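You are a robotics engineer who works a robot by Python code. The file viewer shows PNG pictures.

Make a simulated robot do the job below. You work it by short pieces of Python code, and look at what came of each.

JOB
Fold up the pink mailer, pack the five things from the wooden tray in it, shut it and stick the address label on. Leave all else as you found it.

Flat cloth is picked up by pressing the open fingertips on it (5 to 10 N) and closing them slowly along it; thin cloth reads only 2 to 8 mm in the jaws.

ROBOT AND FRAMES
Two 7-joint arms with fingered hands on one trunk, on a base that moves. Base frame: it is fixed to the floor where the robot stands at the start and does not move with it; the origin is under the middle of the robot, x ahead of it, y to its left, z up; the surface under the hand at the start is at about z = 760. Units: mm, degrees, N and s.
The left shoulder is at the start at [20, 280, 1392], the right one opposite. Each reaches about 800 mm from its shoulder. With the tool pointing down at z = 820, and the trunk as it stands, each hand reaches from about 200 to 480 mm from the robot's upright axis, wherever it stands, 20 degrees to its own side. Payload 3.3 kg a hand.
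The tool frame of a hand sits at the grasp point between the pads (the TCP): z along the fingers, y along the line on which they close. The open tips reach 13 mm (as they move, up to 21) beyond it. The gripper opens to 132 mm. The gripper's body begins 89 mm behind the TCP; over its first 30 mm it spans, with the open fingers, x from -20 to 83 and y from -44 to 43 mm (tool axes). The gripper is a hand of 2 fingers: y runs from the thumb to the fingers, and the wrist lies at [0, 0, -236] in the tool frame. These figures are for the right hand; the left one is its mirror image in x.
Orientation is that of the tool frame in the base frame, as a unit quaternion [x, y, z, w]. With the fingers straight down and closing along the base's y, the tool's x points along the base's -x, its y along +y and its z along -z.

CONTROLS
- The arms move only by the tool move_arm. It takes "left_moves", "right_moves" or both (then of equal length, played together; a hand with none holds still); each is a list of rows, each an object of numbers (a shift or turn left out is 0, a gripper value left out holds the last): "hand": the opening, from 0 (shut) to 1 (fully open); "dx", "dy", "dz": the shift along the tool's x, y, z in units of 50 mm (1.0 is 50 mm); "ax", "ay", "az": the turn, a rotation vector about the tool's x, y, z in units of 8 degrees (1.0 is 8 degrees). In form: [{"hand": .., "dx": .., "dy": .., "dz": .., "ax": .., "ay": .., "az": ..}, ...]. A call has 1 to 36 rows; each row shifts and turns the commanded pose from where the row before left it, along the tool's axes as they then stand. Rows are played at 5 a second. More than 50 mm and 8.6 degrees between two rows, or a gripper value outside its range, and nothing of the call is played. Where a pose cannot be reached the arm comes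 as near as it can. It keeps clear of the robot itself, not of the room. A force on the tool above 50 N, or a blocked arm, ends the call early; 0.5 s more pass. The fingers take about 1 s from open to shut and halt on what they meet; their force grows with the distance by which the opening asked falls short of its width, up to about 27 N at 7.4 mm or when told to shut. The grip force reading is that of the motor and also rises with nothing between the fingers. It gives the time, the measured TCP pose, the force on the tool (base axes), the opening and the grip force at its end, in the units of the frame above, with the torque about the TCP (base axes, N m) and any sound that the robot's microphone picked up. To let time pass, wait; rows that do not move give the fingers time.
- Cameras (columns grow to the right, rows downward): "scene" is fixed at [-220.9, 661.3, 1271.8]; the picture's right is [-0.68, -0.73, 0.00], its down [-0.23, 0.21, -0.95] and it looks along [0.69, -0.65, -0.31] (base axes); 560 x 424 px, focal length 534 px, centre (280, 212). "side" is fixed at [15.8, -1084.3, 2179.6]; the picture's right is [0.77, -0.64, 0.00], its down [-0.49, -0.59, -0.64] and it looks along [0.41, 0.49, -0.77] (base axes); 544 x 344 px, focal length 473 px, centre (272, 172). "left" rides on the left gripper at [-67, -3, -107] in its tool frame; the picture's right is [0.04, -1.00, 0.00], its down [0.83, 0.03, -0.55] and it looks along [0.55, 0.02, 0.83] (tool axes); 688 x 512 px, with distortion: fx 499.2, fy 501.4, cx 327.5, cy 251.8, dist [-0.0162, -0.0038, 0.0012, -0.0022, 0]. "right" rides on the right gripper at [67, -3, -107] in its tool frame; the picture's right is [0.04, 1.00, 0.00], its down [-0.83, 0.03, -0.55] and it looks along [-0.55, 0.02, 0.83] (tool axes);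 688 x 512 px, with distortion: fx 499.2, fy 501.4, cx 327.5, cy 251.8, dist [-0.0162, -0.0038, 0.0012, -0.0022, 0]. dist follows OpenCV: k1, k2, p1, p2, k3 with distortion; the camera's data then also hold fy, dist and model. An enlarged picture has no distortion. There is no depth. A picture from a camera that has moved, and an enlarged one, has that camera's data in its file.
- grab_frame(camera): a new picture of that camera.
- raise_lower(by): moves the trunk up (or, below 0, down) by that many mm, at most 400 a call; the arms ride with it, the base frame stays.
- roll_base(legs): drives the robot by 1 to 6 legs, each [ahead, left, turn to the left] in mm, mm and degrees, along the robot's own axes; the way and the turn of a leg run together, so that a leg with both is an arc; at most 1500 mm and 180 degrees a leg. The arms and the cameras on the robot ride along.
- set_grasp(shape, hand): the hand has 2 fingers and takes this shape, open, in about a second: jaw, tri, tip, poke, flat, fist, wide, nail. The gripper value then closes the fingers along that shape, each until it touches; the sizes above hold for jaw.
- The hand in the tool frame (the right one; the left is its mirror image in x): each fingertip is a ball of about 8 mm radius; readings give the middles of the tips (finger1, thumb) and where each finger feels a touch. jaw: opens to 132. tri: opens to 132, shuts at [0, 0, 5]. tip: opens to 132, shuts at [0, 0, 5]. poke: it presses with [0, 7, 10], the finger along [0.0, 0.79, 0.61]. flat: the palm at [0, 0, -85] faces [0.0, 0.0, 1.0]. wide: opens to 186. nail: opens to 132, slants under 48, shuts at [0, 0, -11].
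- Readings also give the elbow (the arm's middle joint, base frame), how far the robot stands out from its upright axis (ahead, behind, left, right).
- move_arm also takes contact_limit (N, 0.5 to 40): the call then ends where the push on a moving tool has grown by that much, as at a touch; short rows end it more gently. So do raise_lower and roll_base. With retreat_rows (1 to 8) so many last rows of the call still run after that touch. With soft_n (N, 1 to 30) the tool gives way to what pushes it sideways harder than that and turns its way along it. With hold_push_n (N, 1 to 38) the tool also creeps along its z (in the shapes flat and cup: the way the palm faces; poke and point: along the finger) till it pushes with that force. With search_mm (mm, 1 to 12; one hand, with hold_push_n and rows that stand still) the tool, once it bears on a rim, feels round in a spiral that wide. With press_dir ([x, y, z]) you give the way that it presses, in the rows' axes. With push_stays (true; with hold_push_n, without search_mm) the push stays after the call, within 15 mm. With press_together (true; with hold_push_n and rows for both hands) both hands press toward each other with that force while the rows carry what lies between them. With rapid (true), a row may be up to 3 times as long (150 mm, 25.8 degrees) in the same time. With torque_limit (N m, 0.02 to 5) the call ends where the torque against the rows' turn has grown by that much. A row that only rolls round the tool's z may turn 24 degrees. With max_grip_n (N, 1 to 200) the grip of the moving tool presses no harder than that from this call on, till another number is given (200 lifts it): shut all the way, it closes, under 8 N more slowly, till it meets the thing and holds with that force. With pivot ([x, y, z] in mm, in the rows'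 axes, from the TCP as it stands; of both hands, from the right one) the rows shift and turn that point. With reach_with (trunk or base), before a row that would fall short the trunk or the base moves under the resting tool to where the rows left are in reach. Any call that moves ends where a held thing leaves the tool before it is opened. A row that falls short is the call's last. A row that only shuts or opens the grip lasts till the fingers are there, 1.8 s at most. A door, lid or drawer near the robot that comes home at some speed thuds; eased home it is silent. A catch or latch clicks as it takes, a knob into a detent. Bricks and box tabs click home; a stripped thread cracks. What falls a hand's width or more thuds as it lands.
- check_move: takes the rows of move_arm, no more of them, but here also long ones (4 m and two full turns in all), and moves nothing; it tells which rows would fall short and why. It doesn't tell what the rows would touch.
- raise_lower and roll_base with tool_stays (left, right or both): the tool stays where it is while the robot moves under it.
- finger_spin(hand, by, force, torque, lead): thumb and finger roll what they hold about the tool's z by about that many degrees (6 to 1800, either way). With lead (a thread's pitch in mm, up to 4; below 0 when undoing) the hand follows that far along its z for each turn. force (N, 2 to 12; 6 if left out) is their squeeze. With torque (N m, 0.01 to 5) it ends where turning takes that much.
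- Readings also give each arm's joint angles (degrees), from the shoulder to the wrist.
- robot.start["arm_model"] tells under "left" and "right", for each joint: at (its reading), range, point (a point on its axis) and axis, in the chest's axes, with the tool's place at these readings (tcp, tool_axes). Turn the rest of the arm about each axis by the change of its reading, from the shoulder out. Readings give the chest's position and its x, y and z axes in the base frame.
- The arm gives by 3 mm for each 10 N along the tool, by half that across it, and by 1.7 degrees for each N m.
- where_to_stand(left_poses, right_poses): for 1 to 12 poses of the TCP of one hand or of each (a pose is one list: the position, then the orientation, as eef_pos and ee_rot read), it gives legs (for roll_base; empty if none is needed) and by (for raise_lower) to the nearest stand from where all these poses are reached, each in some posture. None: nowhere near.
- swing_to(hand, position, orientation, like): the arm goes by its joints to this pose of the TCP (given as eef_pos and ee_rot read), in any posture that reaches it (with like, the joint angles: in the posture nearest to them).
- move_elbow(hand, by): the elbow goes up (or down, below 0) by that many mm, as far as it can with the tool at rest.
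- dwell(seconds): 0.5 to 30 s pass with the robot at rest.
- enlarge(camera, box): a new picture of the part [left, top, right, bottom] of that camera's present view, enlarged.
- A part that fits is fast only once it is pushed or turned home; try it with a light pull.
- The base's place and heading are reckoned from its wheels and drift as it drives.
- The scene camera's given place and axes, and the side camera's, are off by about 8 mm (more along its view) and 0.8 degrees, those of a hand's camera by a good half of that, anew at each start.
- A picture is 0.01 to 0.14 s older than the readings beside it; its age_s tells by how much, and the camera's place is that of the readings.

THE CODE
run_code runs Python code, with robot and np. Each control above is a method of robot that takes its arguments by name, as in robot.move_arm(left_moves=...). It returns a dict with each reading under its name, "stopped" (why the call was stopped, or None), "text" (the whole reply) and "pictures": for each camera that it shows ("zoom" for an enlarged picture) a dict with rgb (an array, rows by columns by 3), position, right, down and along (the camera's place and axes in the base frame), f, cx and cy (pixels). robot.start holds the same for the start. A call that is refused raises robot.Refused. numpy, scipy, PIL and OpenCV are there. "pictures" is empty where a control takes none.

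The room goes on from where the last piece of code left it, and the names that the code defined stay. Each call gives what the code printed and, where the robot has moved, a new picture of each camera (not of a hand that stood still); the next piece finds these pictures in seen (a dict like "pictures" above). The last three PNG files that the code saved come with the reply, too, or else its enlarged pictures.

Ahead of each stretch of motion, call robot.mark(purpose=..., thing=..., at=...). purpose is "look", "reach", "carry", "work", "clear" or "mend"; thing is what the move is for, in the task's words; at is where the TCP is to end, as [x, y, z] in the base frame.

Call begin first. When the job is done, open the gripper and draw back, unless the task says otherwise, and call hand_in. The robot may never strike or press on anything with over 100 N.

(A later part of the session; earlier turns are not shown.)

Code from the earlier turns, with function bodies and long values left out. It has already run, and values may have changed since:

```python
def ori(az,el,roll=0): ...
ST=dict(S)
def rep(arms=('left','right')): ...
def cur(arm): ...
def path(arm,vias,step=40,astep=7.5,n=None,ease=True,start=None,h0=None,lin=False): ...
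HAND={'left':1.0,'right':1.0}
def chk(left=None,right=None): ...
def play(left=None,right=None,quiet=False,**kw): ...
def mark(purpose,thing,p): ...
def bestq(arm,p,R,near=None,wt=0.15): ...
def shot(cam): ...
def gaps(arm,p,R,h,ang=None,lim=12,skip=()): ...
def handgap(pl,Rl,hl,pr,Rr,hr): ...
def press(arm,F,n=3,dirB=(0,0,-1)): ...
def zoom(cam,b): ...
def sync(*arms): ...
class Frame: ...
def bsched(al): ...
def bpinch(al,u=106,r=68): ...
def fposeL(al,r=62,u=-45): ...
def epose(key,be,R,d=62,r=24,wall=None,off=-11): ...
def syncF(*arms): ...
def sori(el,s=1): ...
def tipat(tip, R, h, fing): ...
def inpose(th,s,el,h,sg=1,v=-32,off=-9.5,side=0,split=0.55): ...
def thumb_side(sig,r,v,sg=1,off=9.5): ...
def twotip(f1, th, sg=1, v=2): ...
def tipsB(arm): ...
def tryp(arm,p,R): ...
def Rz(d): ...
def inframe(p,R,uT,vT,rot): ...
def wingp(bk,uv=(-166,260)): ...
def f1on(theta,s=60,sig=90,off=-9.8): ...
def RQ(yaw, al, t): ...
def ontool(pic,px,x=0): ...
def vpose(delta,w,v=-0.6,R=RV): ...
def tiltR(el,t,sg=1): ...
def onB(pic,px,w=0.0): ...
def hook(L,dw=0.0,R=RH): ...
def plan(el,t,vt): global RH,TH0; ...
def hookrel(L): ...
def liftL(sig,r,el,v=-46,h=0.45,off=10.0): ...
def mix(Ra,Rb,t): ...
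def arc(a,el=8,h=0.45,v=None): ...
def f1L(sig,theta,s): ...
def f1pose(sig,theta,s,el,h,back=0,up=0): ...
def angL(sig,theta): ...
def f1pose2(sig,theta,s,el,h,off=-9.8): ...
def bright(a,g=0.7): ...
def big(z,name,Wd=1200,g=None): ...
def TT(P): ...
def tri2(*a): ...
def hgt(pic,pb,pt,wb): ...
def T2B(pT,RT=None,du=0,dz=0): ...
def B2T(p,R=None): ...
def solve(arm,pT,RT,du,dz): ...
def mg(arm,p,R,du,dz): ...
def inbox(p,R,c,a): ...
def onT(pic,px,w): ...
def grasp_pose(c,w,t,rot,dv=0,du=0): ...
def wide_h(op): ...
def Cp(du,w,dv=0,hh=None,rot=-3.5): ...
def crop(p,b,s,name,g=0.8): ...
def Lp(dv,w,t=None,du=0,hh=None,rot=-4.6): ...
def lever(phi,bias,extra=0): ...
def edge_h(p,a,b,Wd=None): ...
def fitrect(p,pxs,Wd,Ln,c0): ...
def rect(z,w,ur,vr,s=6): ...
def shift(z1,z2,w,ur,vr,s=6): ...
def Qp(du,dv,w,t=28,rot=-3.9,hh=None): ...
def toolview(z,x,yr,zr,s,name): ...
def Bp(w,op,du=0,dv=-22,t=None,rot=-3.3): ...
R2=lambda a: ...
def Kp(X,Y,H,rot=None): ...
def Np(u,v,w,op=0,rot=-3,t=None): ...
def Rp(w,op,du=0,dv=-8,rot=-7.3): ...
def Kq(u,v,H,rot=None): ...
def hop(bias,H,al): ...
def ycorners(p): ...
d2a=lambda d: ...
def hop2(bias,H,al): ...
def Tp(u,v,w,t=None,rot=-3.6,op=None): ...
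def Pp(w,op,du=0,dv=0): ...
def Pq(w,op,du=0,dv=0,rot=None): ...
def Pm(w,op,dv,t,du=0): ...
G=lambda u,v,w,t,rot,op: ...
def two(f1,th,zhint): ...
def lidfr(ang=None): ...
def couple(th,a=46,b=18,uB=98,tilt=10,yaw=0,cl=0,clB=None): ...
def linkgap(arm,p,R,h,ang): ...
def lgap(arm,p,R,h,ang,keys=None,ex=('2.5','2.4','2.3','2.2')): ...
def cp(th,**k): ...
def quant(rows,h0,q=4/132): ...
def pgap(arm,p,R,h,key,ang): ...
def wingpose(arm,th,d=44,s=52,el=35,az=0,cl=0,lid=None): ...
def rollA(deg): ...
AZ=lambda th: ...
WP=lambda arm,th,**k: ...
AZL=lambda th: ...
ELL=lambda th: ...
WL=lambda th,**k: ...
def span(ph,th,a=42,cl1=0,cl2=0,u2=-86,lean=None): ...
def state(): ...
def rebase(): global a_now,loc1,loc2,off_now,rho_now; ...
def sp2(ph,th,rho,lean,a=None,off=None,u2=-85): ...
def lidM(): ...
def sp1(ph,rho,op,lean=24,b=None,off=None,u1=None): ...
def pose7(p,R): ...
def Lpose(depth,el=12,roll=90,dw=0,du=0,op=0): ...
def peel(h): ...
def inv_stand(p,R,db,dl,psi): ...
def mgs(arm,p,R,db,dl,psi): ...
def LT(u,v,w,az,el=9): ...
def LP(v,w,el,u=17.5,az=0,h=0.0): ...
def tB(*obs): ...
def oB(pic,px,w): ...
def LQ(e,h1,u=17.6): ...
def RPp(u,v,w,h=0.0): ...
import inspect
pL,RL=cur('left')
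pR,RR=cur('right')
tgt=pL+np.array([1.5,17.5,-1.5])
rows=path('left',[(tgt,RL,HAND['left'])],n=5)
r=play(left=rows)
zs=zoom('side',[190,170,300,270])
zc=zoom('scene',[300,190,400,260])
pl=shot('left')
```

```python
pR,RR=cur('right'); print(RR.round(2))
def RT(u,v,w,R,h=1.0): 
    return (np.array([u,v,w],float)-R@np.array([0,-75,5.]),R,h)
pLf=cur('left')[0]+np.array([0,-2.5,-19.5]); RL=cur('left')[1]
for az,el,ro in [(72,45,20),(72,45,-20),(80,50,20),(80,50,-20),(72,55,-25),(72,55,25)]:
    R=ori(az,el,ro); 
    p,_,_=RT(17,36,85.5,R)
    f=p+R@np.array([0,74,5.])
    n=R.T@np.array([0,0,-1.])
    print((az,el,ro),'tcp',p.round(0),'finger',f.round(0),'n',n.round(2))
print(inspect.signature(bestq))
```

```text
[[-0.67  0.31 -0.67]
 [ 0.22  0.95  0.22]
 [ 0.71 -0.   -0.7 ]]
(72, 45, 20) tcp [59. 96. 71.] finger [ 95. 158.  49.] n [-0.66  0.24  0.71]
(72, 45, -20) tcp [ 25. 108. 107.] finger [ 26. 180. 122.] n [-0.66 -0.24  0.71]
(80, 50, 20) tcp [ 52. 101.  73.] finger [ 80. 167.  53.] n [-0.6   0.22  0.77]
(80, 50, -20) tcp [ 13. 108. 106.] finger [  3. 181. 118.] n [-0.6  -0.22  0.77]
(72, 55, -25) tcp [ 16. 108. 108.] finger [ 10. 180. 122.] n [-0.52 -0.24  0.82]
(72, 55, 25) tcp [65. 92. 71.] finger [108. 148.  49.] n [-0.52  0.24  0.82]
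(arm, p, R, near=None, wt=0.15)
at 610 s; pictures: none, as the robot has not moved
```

```python
for az,el,ro in [(72,45,18),(72,50,20),(65,48,18),(80,48,18)]:
    R=ori(az,el,ro)
    for v in (36,-2,-14):
        p,_,_=RT(17,v,85.5,R)
        print((az,el,ro),v,'hg',handgap(pLf,RL,HAND['left'],p,R,1.0),gaps('right',p,R,1.0,lim=20),bestq('right',p,R,near=ST['right_joint angles']))
RQ=ori(72,48,18)
rows=path('right',[RT(17,36,99,RQ)],n=8)
print(chk(right=rows))
for p,R,h in rows: 
    y=8.5+66*h
    print((p+R@np.array([0,-y,5])).round(0),(p+R@np.array([0,y,5])).round(0),round(h,2),gaps('right',p,R,h,lim=15))
```

```text
(72, 45, 18) 36 hg (56.3, 'f2.5', 't2.1') {'lid': (-0.7, 't2.5')} (array([ 72.,   9., -44.,  41., -62., -16., 148.]), 22, array([ 375., -134.,  267.]))
(72, 45, 18) -2 hg (25.9, 'f2.5', 't2.1') {'back': (10.0, 'f1.1'), 'lid': (-0.1, 't2.5'), 'beR': (13.1, 'f0.5'), 'wingR': (11.0, 'f0.5'), 'sideR': (11.7, 'f0.5'), 'stripR': (12.8, 'f0.5'), 'inR': (12.8, 'f0.5')} (array([ 63.,  12., -37.,  61., -67., -26., 156.]), 16, array([ 396., -146.,  227.]))
(72, 45, 18) -14 hg (19.3, 'f2.5', 't2.1') {'back': (0.2, 'f1.2'), 'lid': (0.0, 't2.5'), 'beR': (7.0, 'f1.2'), 'wingR': (1.9, 'f1.2'), 'sideR': (6.4, 'f1.1'), 'stripR': (4.6, 'f1.1'), 'inR': (4.6, 'f1.1')} (array([ 60.,  10., -31.,  65., -70., -31., 156.]), 14, array([ 394., -154.,  212.]))
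(72, 50, 20) 36 hg (55.8, 'f2.5', 't1.5') {'lid': (-0.7, 't2.5')} (array([ 78.,   6., -49.,  34., -64., -15., 152.]), 20, array([ 358., -131.,  292.]))
(72, 50, 20) -2 hg (24.8, 'f2.5', 't1.5') {'back': (9.3, 'f1.2'), 'lid': (-0.1, 't2.5'), 'beR': (12.8, 'f1.2'), 'wingR': (10.5, 'f1.2'), 'sideR': (11.8, 'f1.1'), 'stripR': (12.8, 'f1.1'), 'inR': (12.8, 'f1.1')} (array([ 67.,   9., -38.,  56., -71., -29., 160.]), 12, array([ 382., -140.,  246.]))
(72, 50, 20) -14 hg (18.0, 'f2.5', 't1.5') {'back': (-0.9, 'f1.3'), 'lid': (-0.9, 'f1.3'), 'beR': (5.8, 'f1.3'), 'wingR': (0.8, 'f1.3'), 'sideR': (5.5, 'f1.2'), 'stripR': (3.6, 'f1.2'), 'inR': (3.6, 'f1.2')} (array([ 64.,   8., -31.,  60., -74., -35., 160.]), 10, array([ 380., -148.,  229.]))
(65, 48, 18) 36 hg (53.8, 'f2.5', 't1.5') {'lid': (-0.7, 't2.5')} (array([ 65.,   7., -30.,  52., -66., -35., 152.]), 18, array([ 375., -145.,  237.]))
(65, 48, 18) -2 hg (23.7, 'f2.5', 't1.5') {'back': (1.6, 'f1.3'), 'lid': (-0.1, 't2.5'), 'beR': (3.4, 'f1.3'), 'wingR': (3.7, 'f1.3'), 'sideR': (2.2, 'f1.2'), 'stripR': (4.6, 'f1.2'), 'inR': (5.0, 'f1.3')} (array([ 58.,   7., -24.,  67., -73., -44., 160.]), 11, array([ 380., -161.,  204.]))
(65, 48, 18) -14 hg (17.5, 'f2.5', 't1.5') {'back': (-8.2, 'f1.4'), 'lid': (-6.6, 'f1.4'), 'beR': (-4.0, 'f1.4'), 'wingR': (-6.0, 'f1.4'), 'sideR': (-3.0, 'f1.3'), 'stripR': (-4.9, 'f1.4'), 'inR': (-4.9, 'f1.4')} (array([ 56.,   7., -25.,  71., -75., -44., 164.]), 8, array([ 384., -164.,  198.]))
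(80, 48, 18) 36 hg (57.8, 'f2.5', 't2.2') {'lid': (-0.7, 't2.5')} (array([ 73.,  -5.,  14.,  17., -48., -59.,  88.]), 15, array([ 330., -143.,  279.]))
(80, 48, 18) -2 hg (26.6, 'f2.5', 't2.1') {'lid': (-0.1, 't2.5')} (array([ 77.,   9., -55.,  43., -65.,  -7., 152.]), 19, array([ 372., -130.,  285.]))
(80, 48, 18) -14 hg (19.3, 'f2.5', 't2.1') {'back': (12.3, 'f1.2'), 'lid': (0.0, 't2.5'), 'wingR': (17.9, 'f0.5')} (array([ 75.,  11., -54.,  50., -66.,  -9., 156.]), 16, array([ 383., -131.,  274.]))
right_moves 8 every row is in reach
right fingertips at the last pose, as now bent (base frame): [[625.0, -325.0, 845.0], [616.0, -322.0, 848.0]]
None
[ 23.  43. 106.] [ 32.  69. 105.] 0.09 {}
[ 23.  41. 103.] [ 40.  85. 101.] 0.23 {'back': (14.1, 'f2.5'), 'lid': (14.1, 'f2.5')}
[ 23.  39. 101.] [49. 99. 96.] 0.37 {}
[ 23.  38. 100.] [ 58. 114.  91.] 0.51 {'lid': (13.7, 't2.5')}
[22. 37. 99.] [ 68. 128.  85.] 0.65 {'lid': (12.8, 't2.5')}
[20. 36. 99.] [ 78. 142.  78.] 0.79 {'lid': (12.4, 't2.5')}
[18. 36. 99.] [ 89. 155.  71.] 0.94 {'lid': (12.6, 't2.5')}
[17. 36. 99.] [ 94. 161.  68.] 1.0 {'lid': (12.8, 't2.5')}
at 610 s; pictures: scene, side
```

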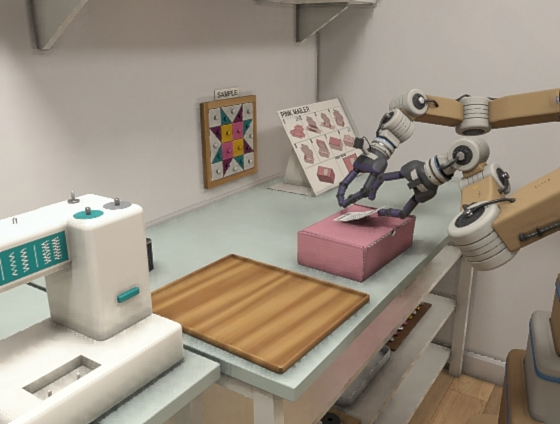

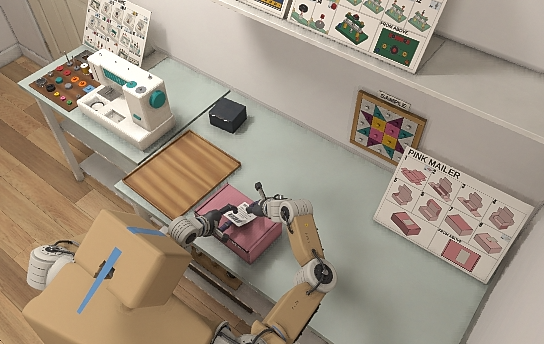

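```python
RQ=ori(74,45,16)
rr=path('right',[RT(17,36,102,RQ)],n=8)
rl=path('left',[(pLf,RL,HAND['left'])],n=8)
chk(left=rl,right=rr)
mark('mend','address label',pLf)
r=play(left=rl,right=rr)
print(r.get('left_touch'), tipsB('left'), tipsB('right'), r.get('heard'))
rep()
zs=zoom('side',[190,170,300,270]); big(zs,'a.png',1088)
zc=zoom('scene',[300,190,400,260]); big(zc,'b.png',1120)
pl=shot('left'); big(pl,'c.png',1376)
```

```text
left_moves 8 every row is in reach
left fingertips at the last pose, as now bent (base frame): [[485.0, -306.0, 886.0], [462.0, -310.0, 854.0]]
right_moves 8 every row is in reach
right fingertips at the last pose, as now bent (base frame): [[627.0, -319.0, 849.0], [618.0, -317.0, 852.0]]
left joints allow a turn about the tool's z of: [280.0, -180.0]|right joints allow a turn about the tool's z of: [90.0, -360.0]
[None, [-0.2, -13.0, 3.8]] [array([ 13.7, -28.5, 122.6]), array([ 14.3, -52.2,  90.6])] [array([ 84.4, 168.1,  74.6]), array([ 17.7,  39.8, 104. ])] None
left t 612.3 box [ 13.9 -44.9 109.4] cmd-meas [-0.7  0.   1.5] ang 0.2 F [0.4 0.  0.2] w 22.8 g 0.1 q [ 51   6 -80 108  67 -88   4]
right t 612.3 box [ 54.4 103.2  92.4] cmd-meas [-0.1 -2.9 -1.5] ang 0.3 F [ 0.8 -0.6 -0.7] w 130.6 g 0.1 q [ 80  10 -58  40 -61  -4 154]
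at 612 s; pictures: scene, right, left, side, a.png, b.png, c.png
```

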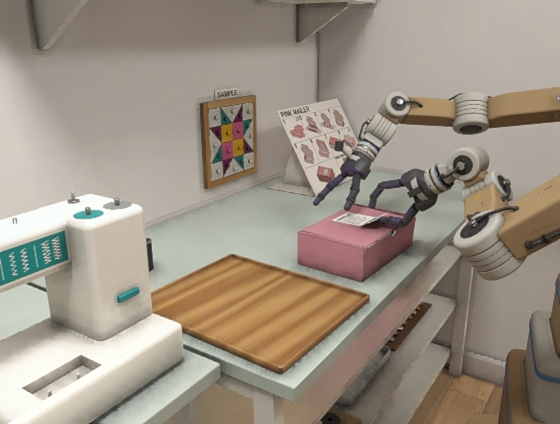

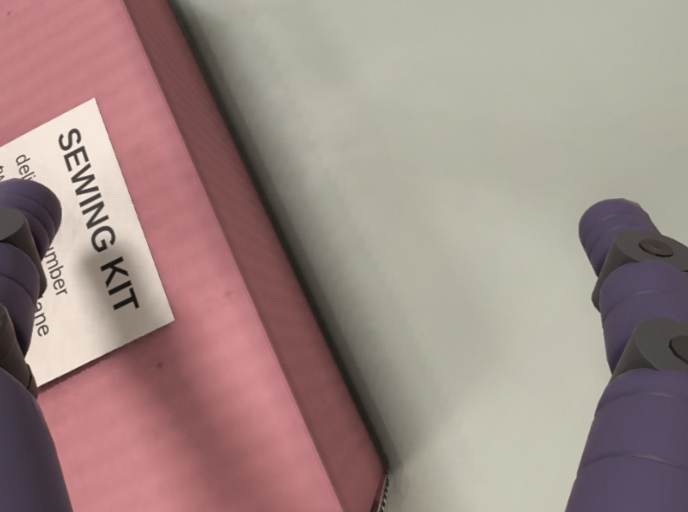

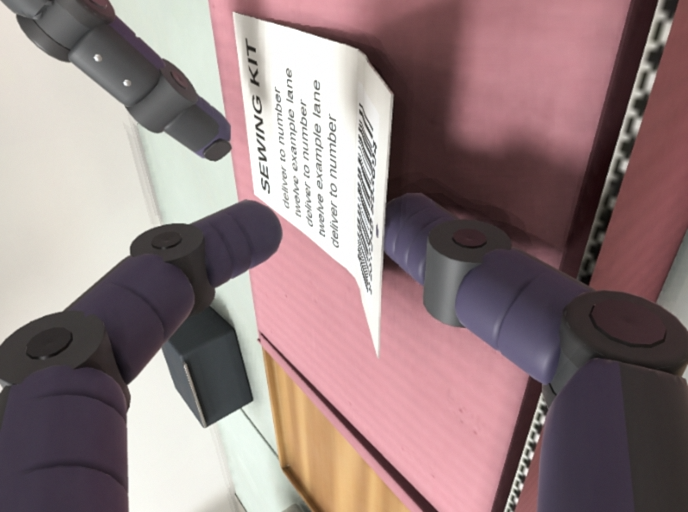

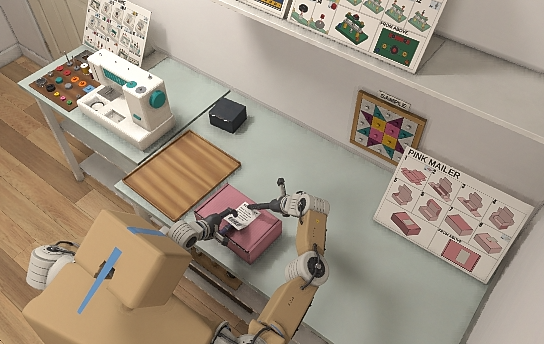

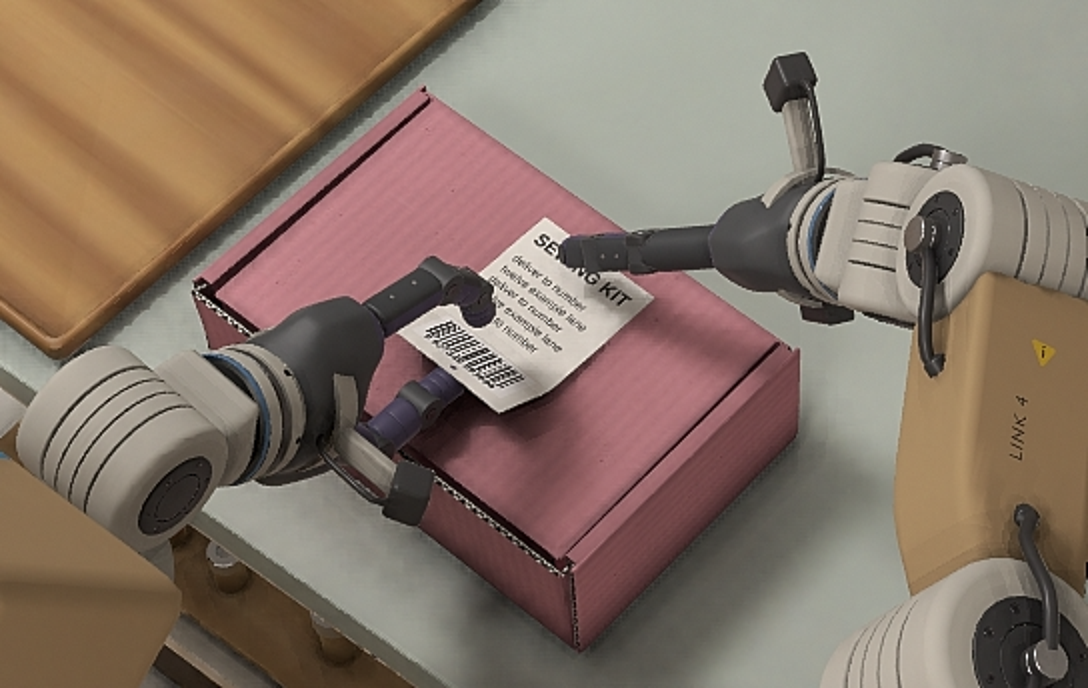

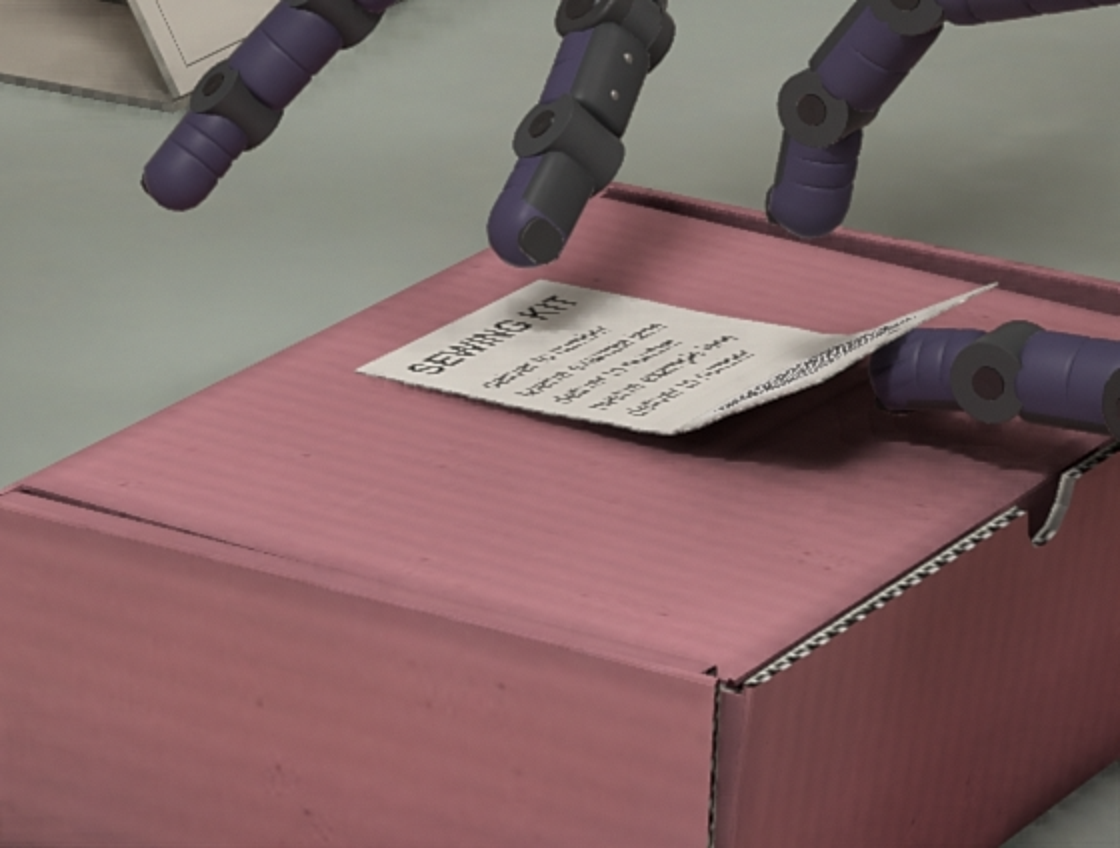

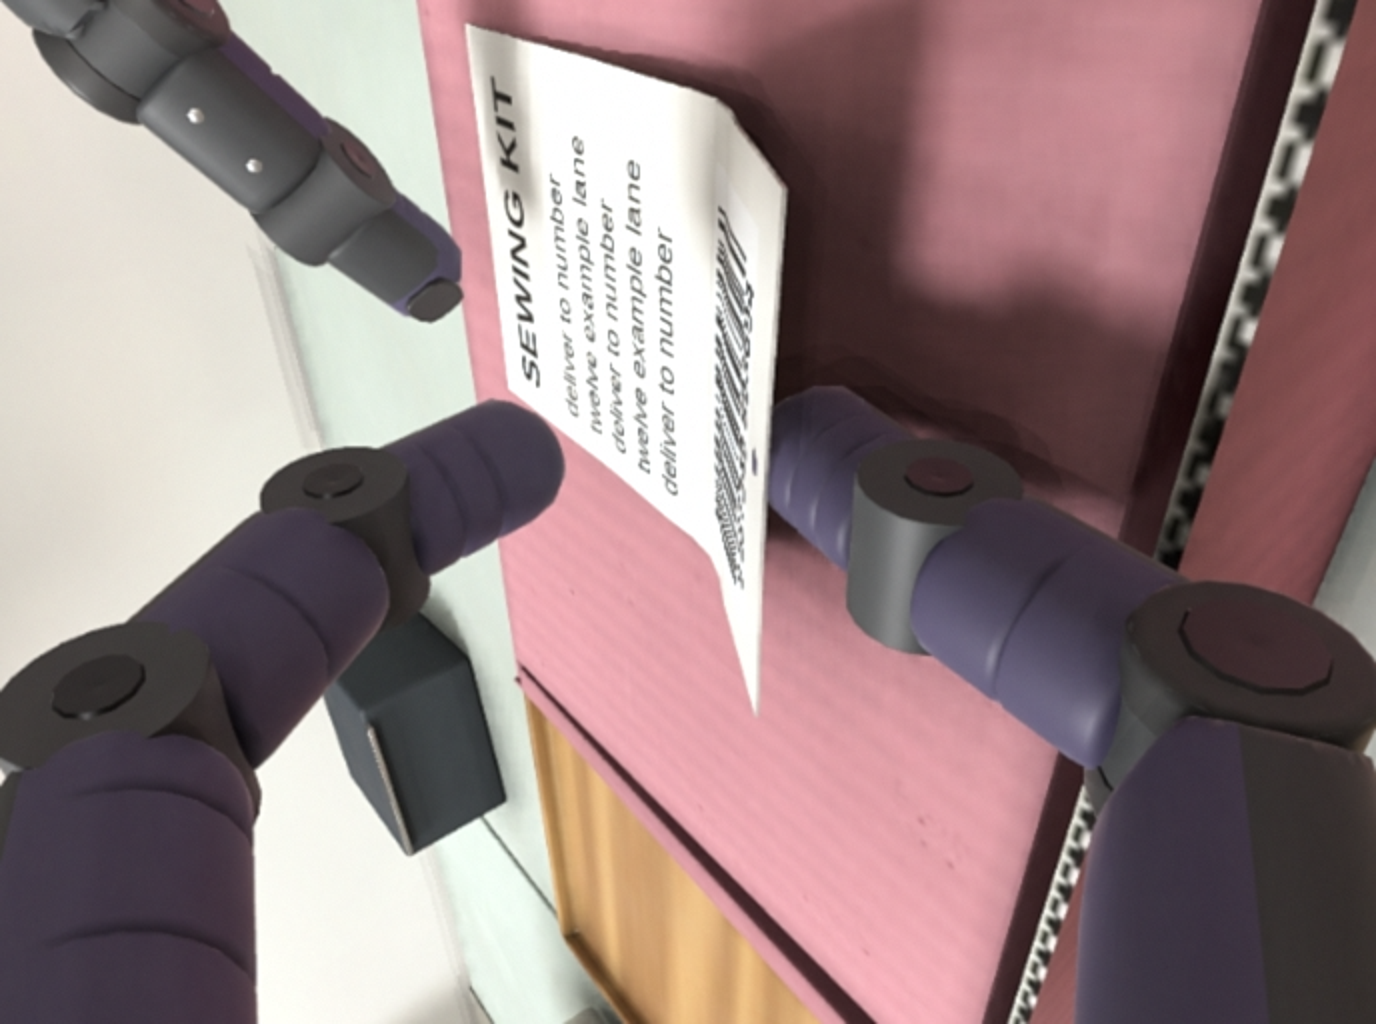

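```python
print('far-left',oB(zs,(544,217),77.6),'far-right',oB(zs,(656,293),77.6))
rr=path('right',[RT(16,35,88,RQ)],n=3)+path('right',[RT(16,35,79,RQ)],n=3,start=RT(16,35,88,RQ)[:2],h0=1.0,ease=False)
mark('work','address label',RT(16,35,85,RQ)[0])
r=play(right=rr,contact_limit=4)
print(r['stopped'],r.get('right_touch'),tipsB('right'),r.get('heard'))
rep()
r=press('right',12,n=6)
print(r['stopped'],r.get('right_touch'),r.get('left_touch'),tipsB('right'),r.get('heard'))
rep()
zs=zoom('side',[190,170,300,270]); big(zs,'a.png',1088)
zc=zoom('scene',[300,190,400,260]); big(zc,'b.png',1120)
pl=shot('left'); big(pl,'c.png',1376)
```

```text
far-left [-22.7  57.9  77.6] far-right [52.3 58.7 77.6]
STOPPED: stopped in row 6 (right hand): the force on the tool changed by as much as was asked; the commanded pose now lies on the row's line, as far along as the tool got
right joints allow a turn about the tool's z of: [90.0, -360.0]|stopped in row 6 (right hand): the force on the tool changed by as much as was asked; the commanded pose now lies on the row's line, as far along as the tool got
stopped in row 6 (right hand): the force on the tool changed by as much as was asked; the commanded pose now lies on the row's line, as far along as the tool got [None, [-5.2, -72.0, 10.4]] [array([ 84.5, 165.5,  55.2]), array([16.5, 36.6, 85. ])] None
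left t 614.3 box [ 14.  -44.9 109.4] cmd-meas [-0.8  0.   1.5] ang 0.2 F [ 0.5  0.  -0.5] w 22.7 g 0.0 q [ 51   6 -80 108  67 -88   4]
right t 614.3 box [ 54.5 100.6  73.6] cmd-meas [0. 0. 0.] ang 0.0 F [-0.7  1.3  1. ] w 132.1 g 0.2 q [ 78  10 -58  39 -59  -3 152]
right joints allow a turn about the tool's z of: [90.0, -360.0]
None [None, [-4.4, -76.9, 9.2]] [None, [0.0, -12.7, 4.2]] [array([ 84.8, 164.7,  49.8]), array([17.7, 35.3, 83.4])] None
left t 616.0 box [ 14.  -45.2 109.7] cmd-meas [-0.8  0.3  1.2] ang 0.2 F [-1.8 -0.  -1.1] w 22.4 g 0.0 q [ 51   6 -80 108  67 -88   3]
right t 616.0 box [ 55.  100.2  69.7] cmd-meas [0. 0. 0.] ang 0.0 F [ 0.6  1.6 11.7] w 132.0 g 0.0 q [ 78   9 -58  37 -59  -2 152]
at 616 s; pictures: scene, right, side, a.png, b.png, c.png
```

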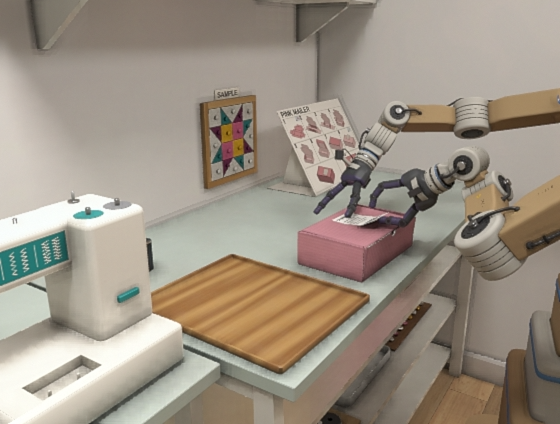

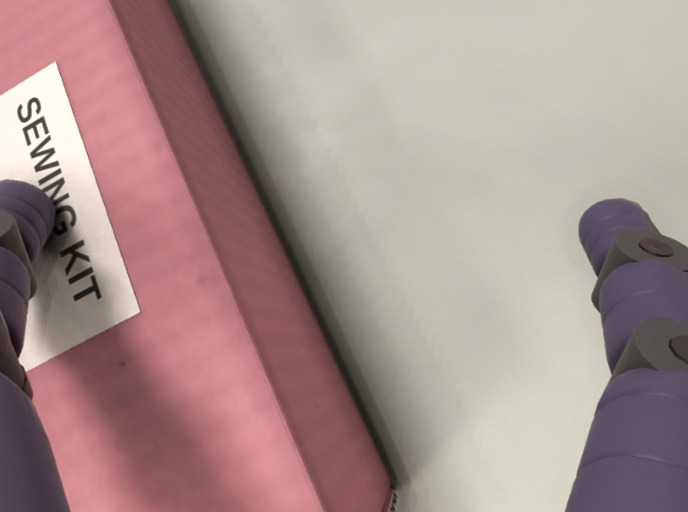

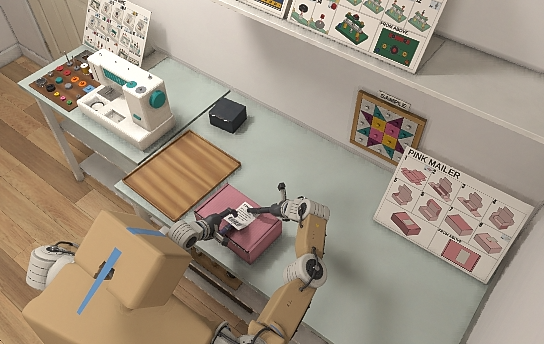

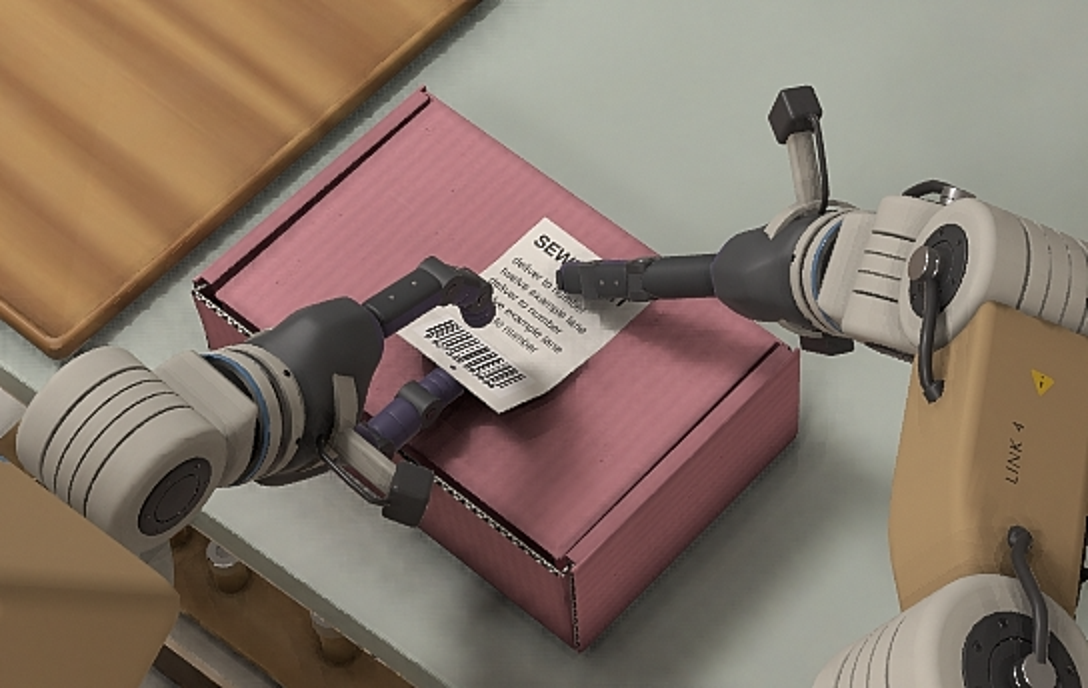

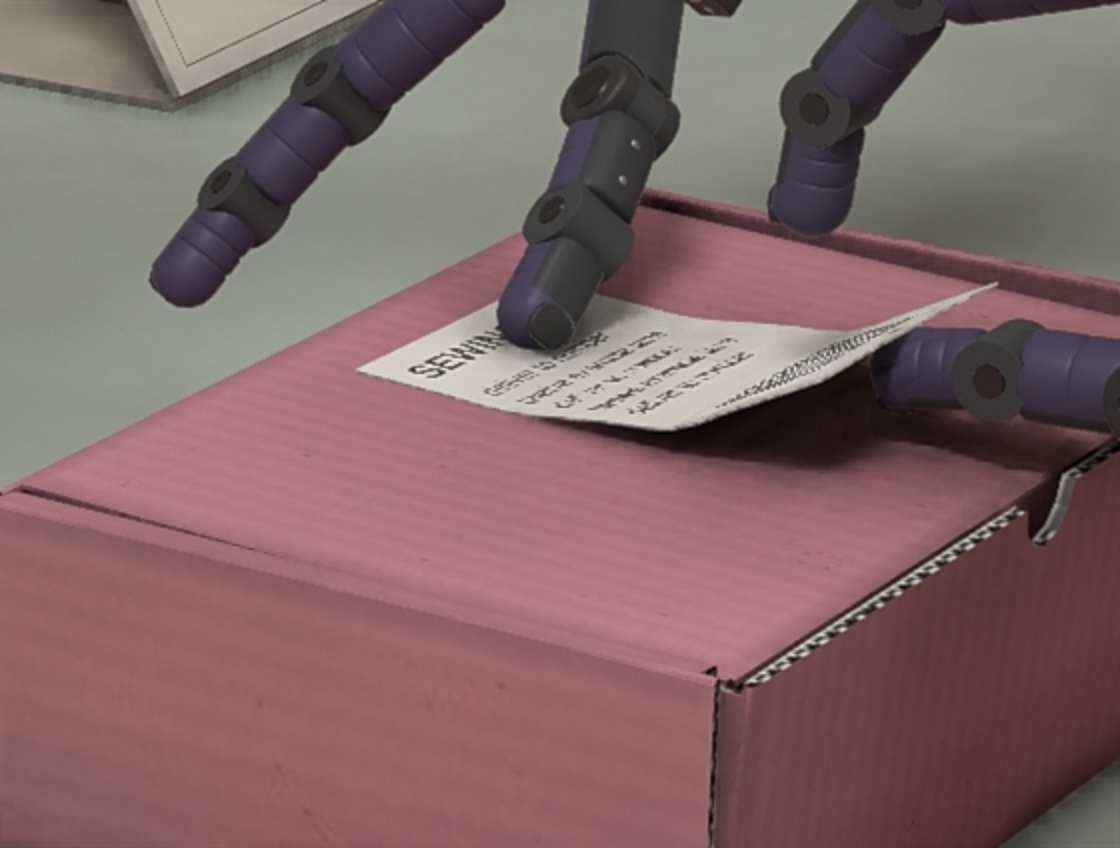

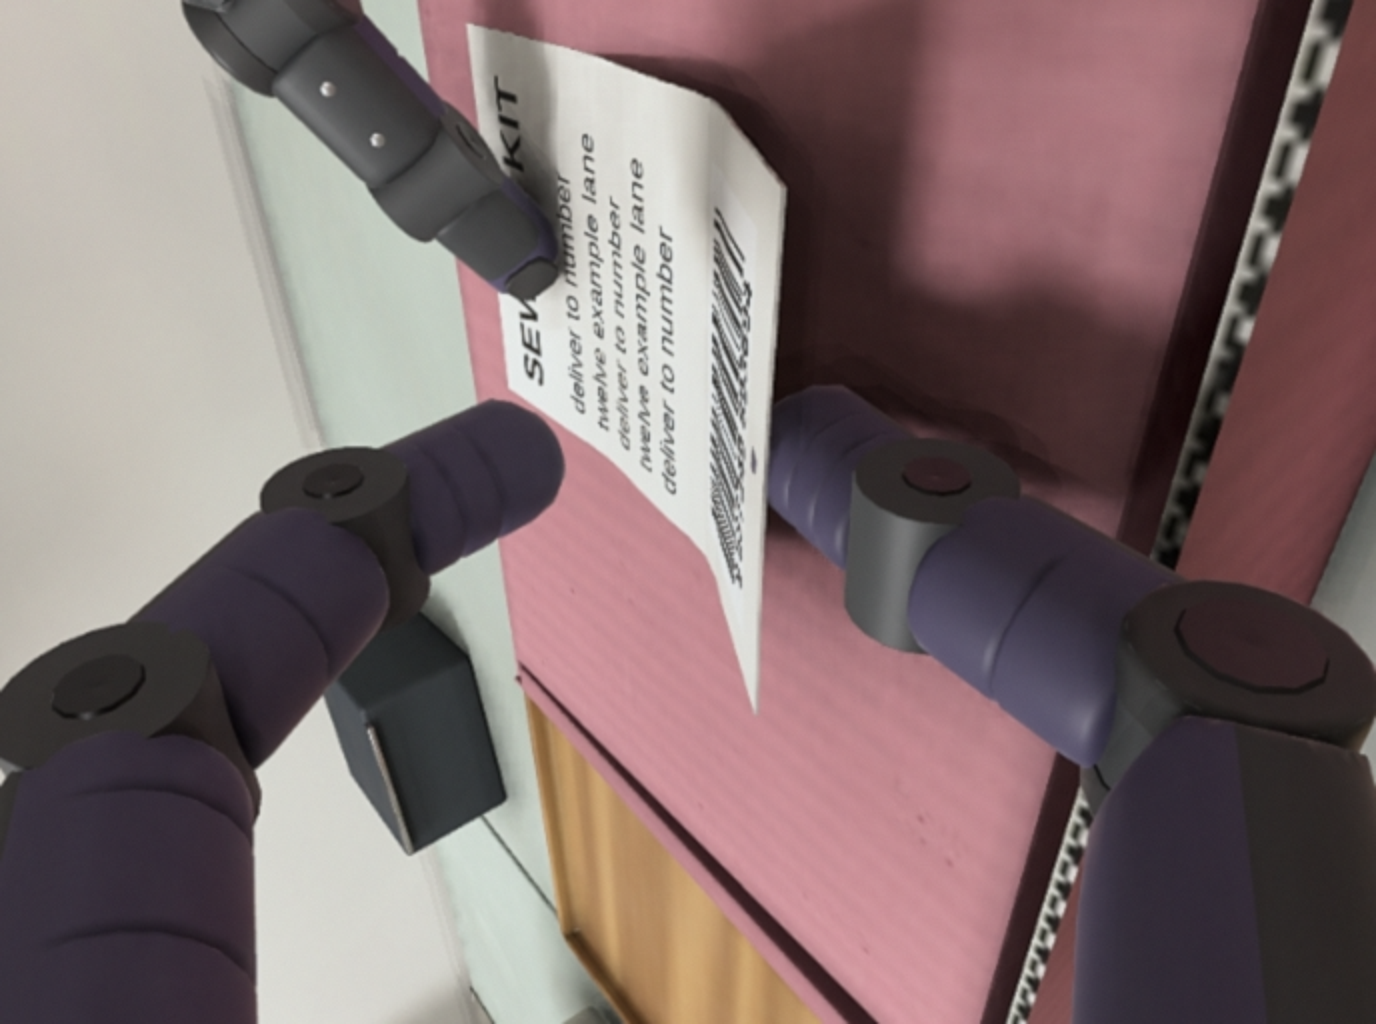

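```python
pL,RL=cur('left')
tg=pL+np.array([0,-6,-0.5])
mark('clear','address label',tg+np.array([0,-10,0]))
r=play(left=path('left',[(tg,RL,HAND['left'])],n=5,ease=False),contact_limit=7)
print(r['stopped'],r.get('right_touch'),r.get('left_touch'),tipsB('left'),tipsB('right'),r.get('heard'))
rep()
zs=zoom('side',[190,170,300,270]); big(zs,'a.png',1088)
zc=zoom('scene',[300,190,400,260]); big(zc,'b.png',1120)
pl=shot('left'); big(pl,'c.png',1376)
```

```text
left joints allow a turn about the tool's z of: [280.0, -180.0]
None [None, [-3.6, -76.5, 9.1]] [None, [-0.2, -12.9, 2.4]] [array([ 12.8, -33.7, 124.3]), array([ 12.4, -59.2,  91.8])] [array([ 84.8, 163.5,  50.3]), array([17.9, 34. , 83.8])] None
left t 617.4 box [ 13.  -50.  111.1] cmd-meas [ 0.2 -0.9 -0.7] ang 0.2 F [-0.1  2.6 -0.2] w 24.4 g 0.0 q [ 53   7 -83 110  68 -89   6]
right t 617.4 box [55.1 98.9 70.2] cmd-meas [-0.1  1.2 -0.5] ang 0.1 F [ 0.3 -0.8 11.3] w 131.6 g 0.1 q [ 77   9 -58  37 -59  -2 152]
at 617 s; pictures: scene, left, side, a.png, b.png, c.png
```

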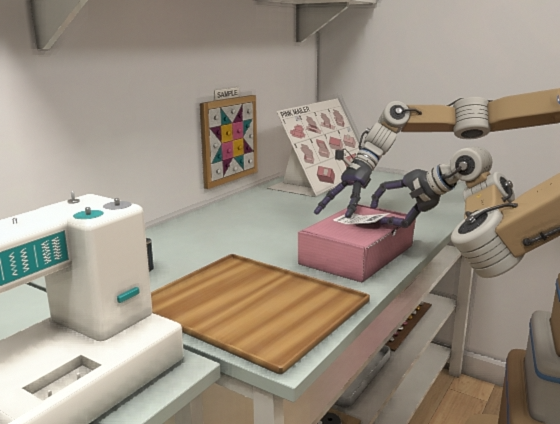

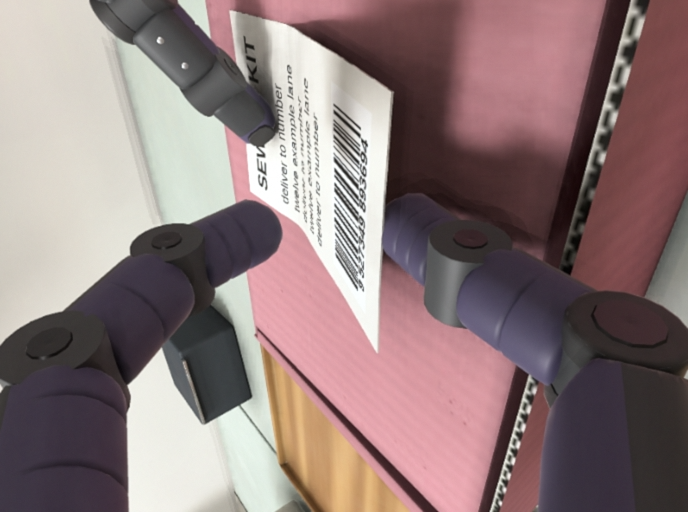

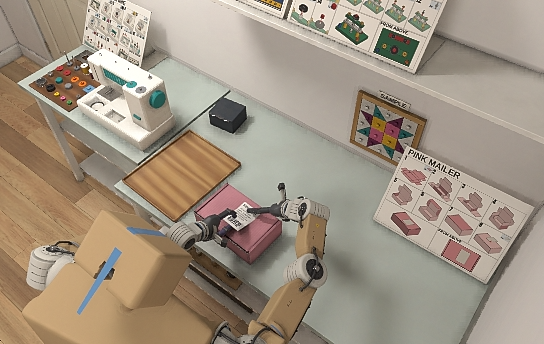

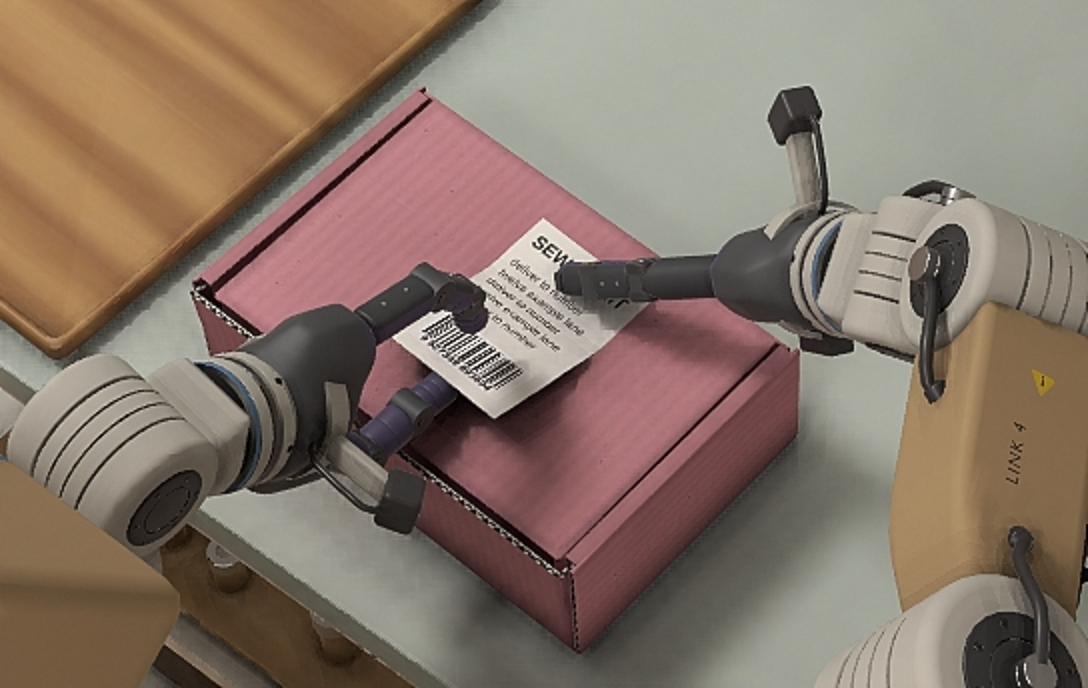

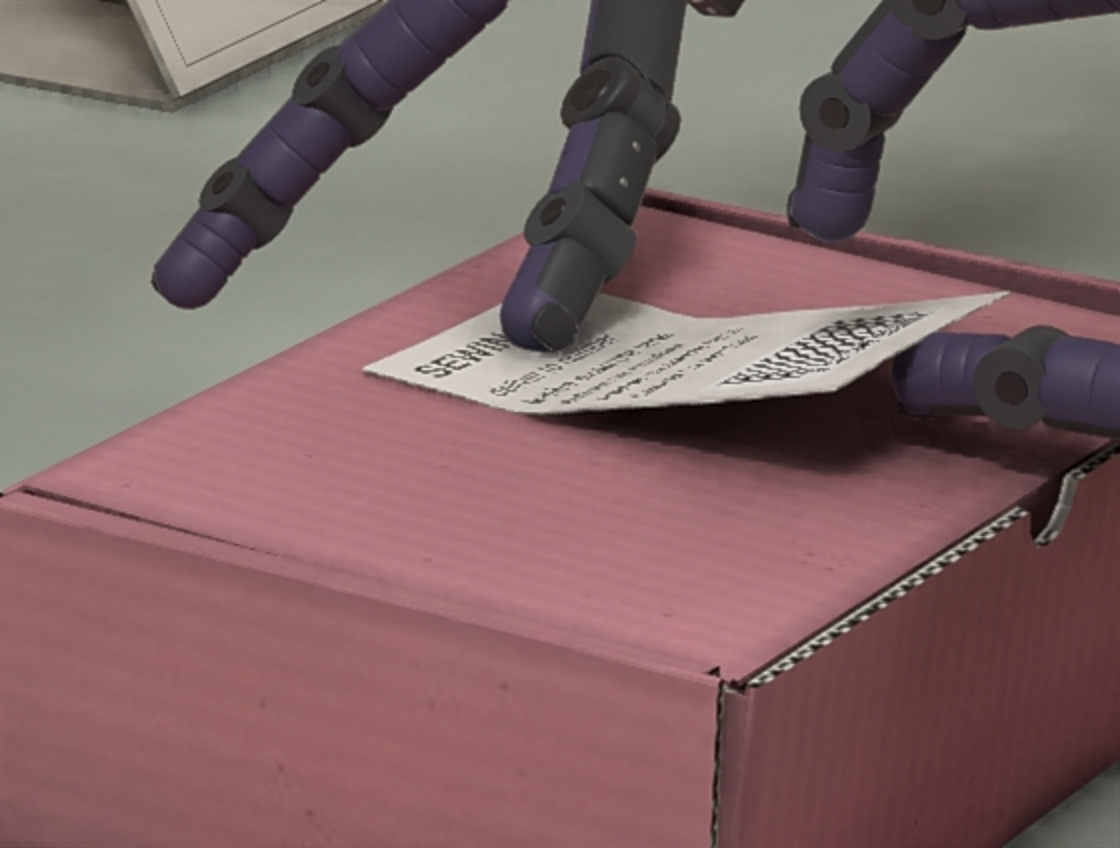

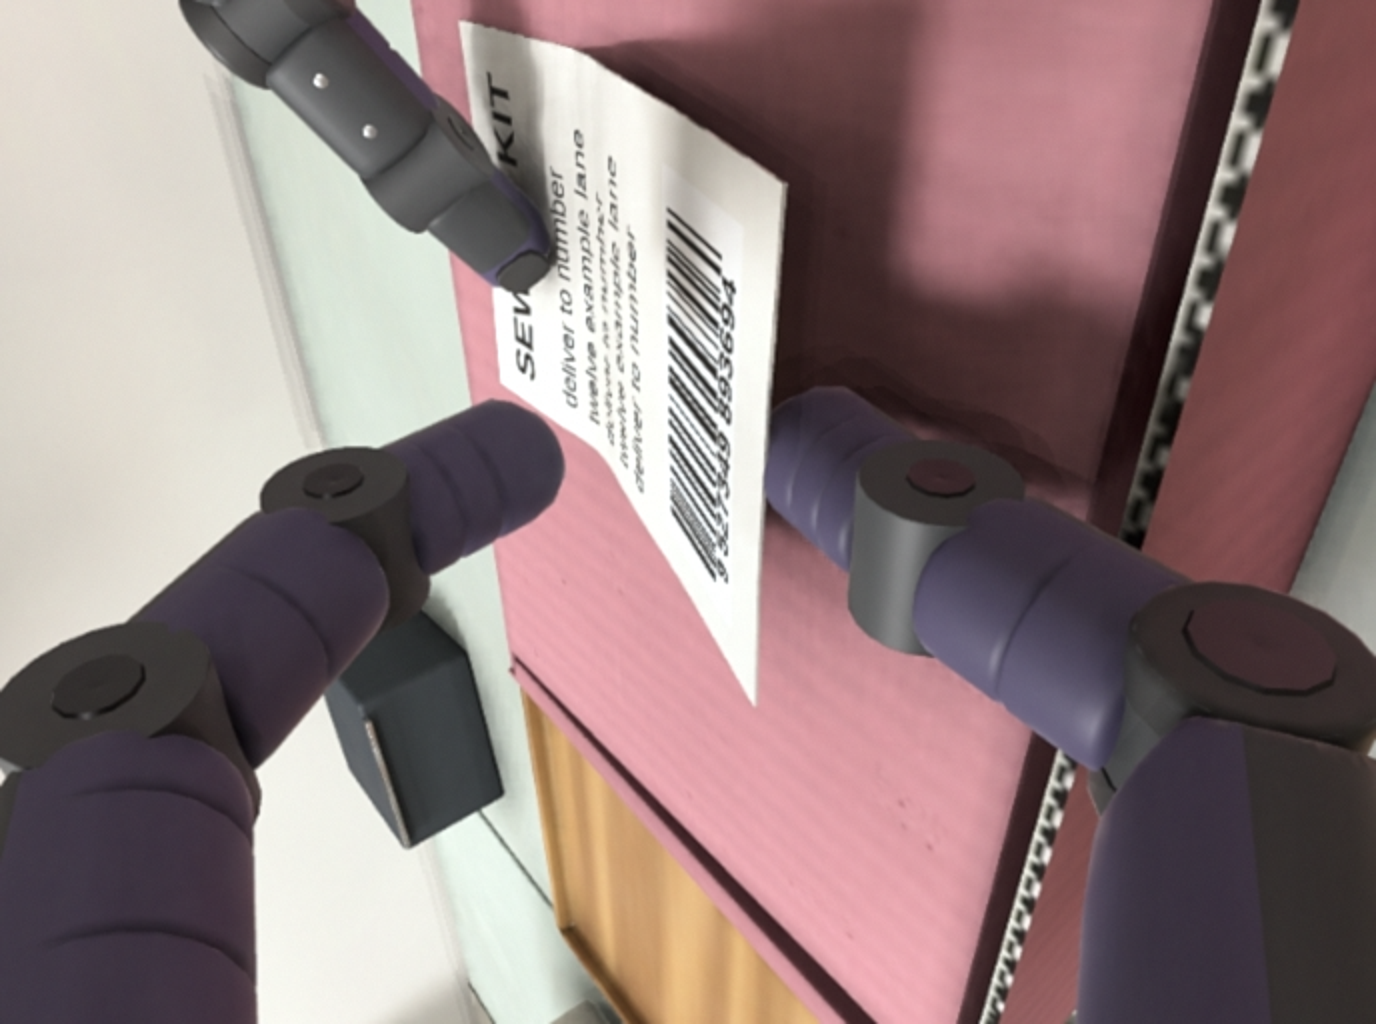

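```python
pL,RL=cur('left')
tg=pL+np.array([0,-8,-1.0])
r=play(left=path('left',[(tg,RL,HAND['left'])],n=7,ease=False),contact_limit=5)
print(r['stopped'],r.get('right_touch'),r.get('left_touch'),tipsB('left'),tipsB('right'),r.get('heard'))
rep()
zs=zoom('side',[190,170,300,270]); big(zs,'a.png',1088)
zc=zoom('scene',[300,190,400,260]); big(zc,'b.png',1120)
pl=shot('left'); big(pl,'c.png',1376)
```

```text
left joints allow a turn about the tool's z of: [270.0, -170.0]
None [None, [-4.1, -77.1, 8.3]] None [array([ 14.1, -43.7, 120.5]), array([ 14.3, -68.5,  87.7])] [array([ 83.6, 163. ,  49.8]), array([18.1, 33.6, 84. ])] None
left t 619.3 box [ 14.4 -60.1 107.3] cmd-meas [-1.2  1.2  2.1] ang 0.2 F [ 0.5 -0.5  1.2] w 22.2 g 0.0 q [ 57   9 -89 112  69 -91  11]
right t 619.3 box [54.2 98.4 69.8] cmd-meas [ 0.9  1.8 -0.1] ang 0.3 F [-0.5 -1.9 12.4] w 131.6 g 0.1 q [ 78   9 -58  37 -59  -2 151]
at 619 s; pictures: scene, left, side, a.png, b.png, c.png
```

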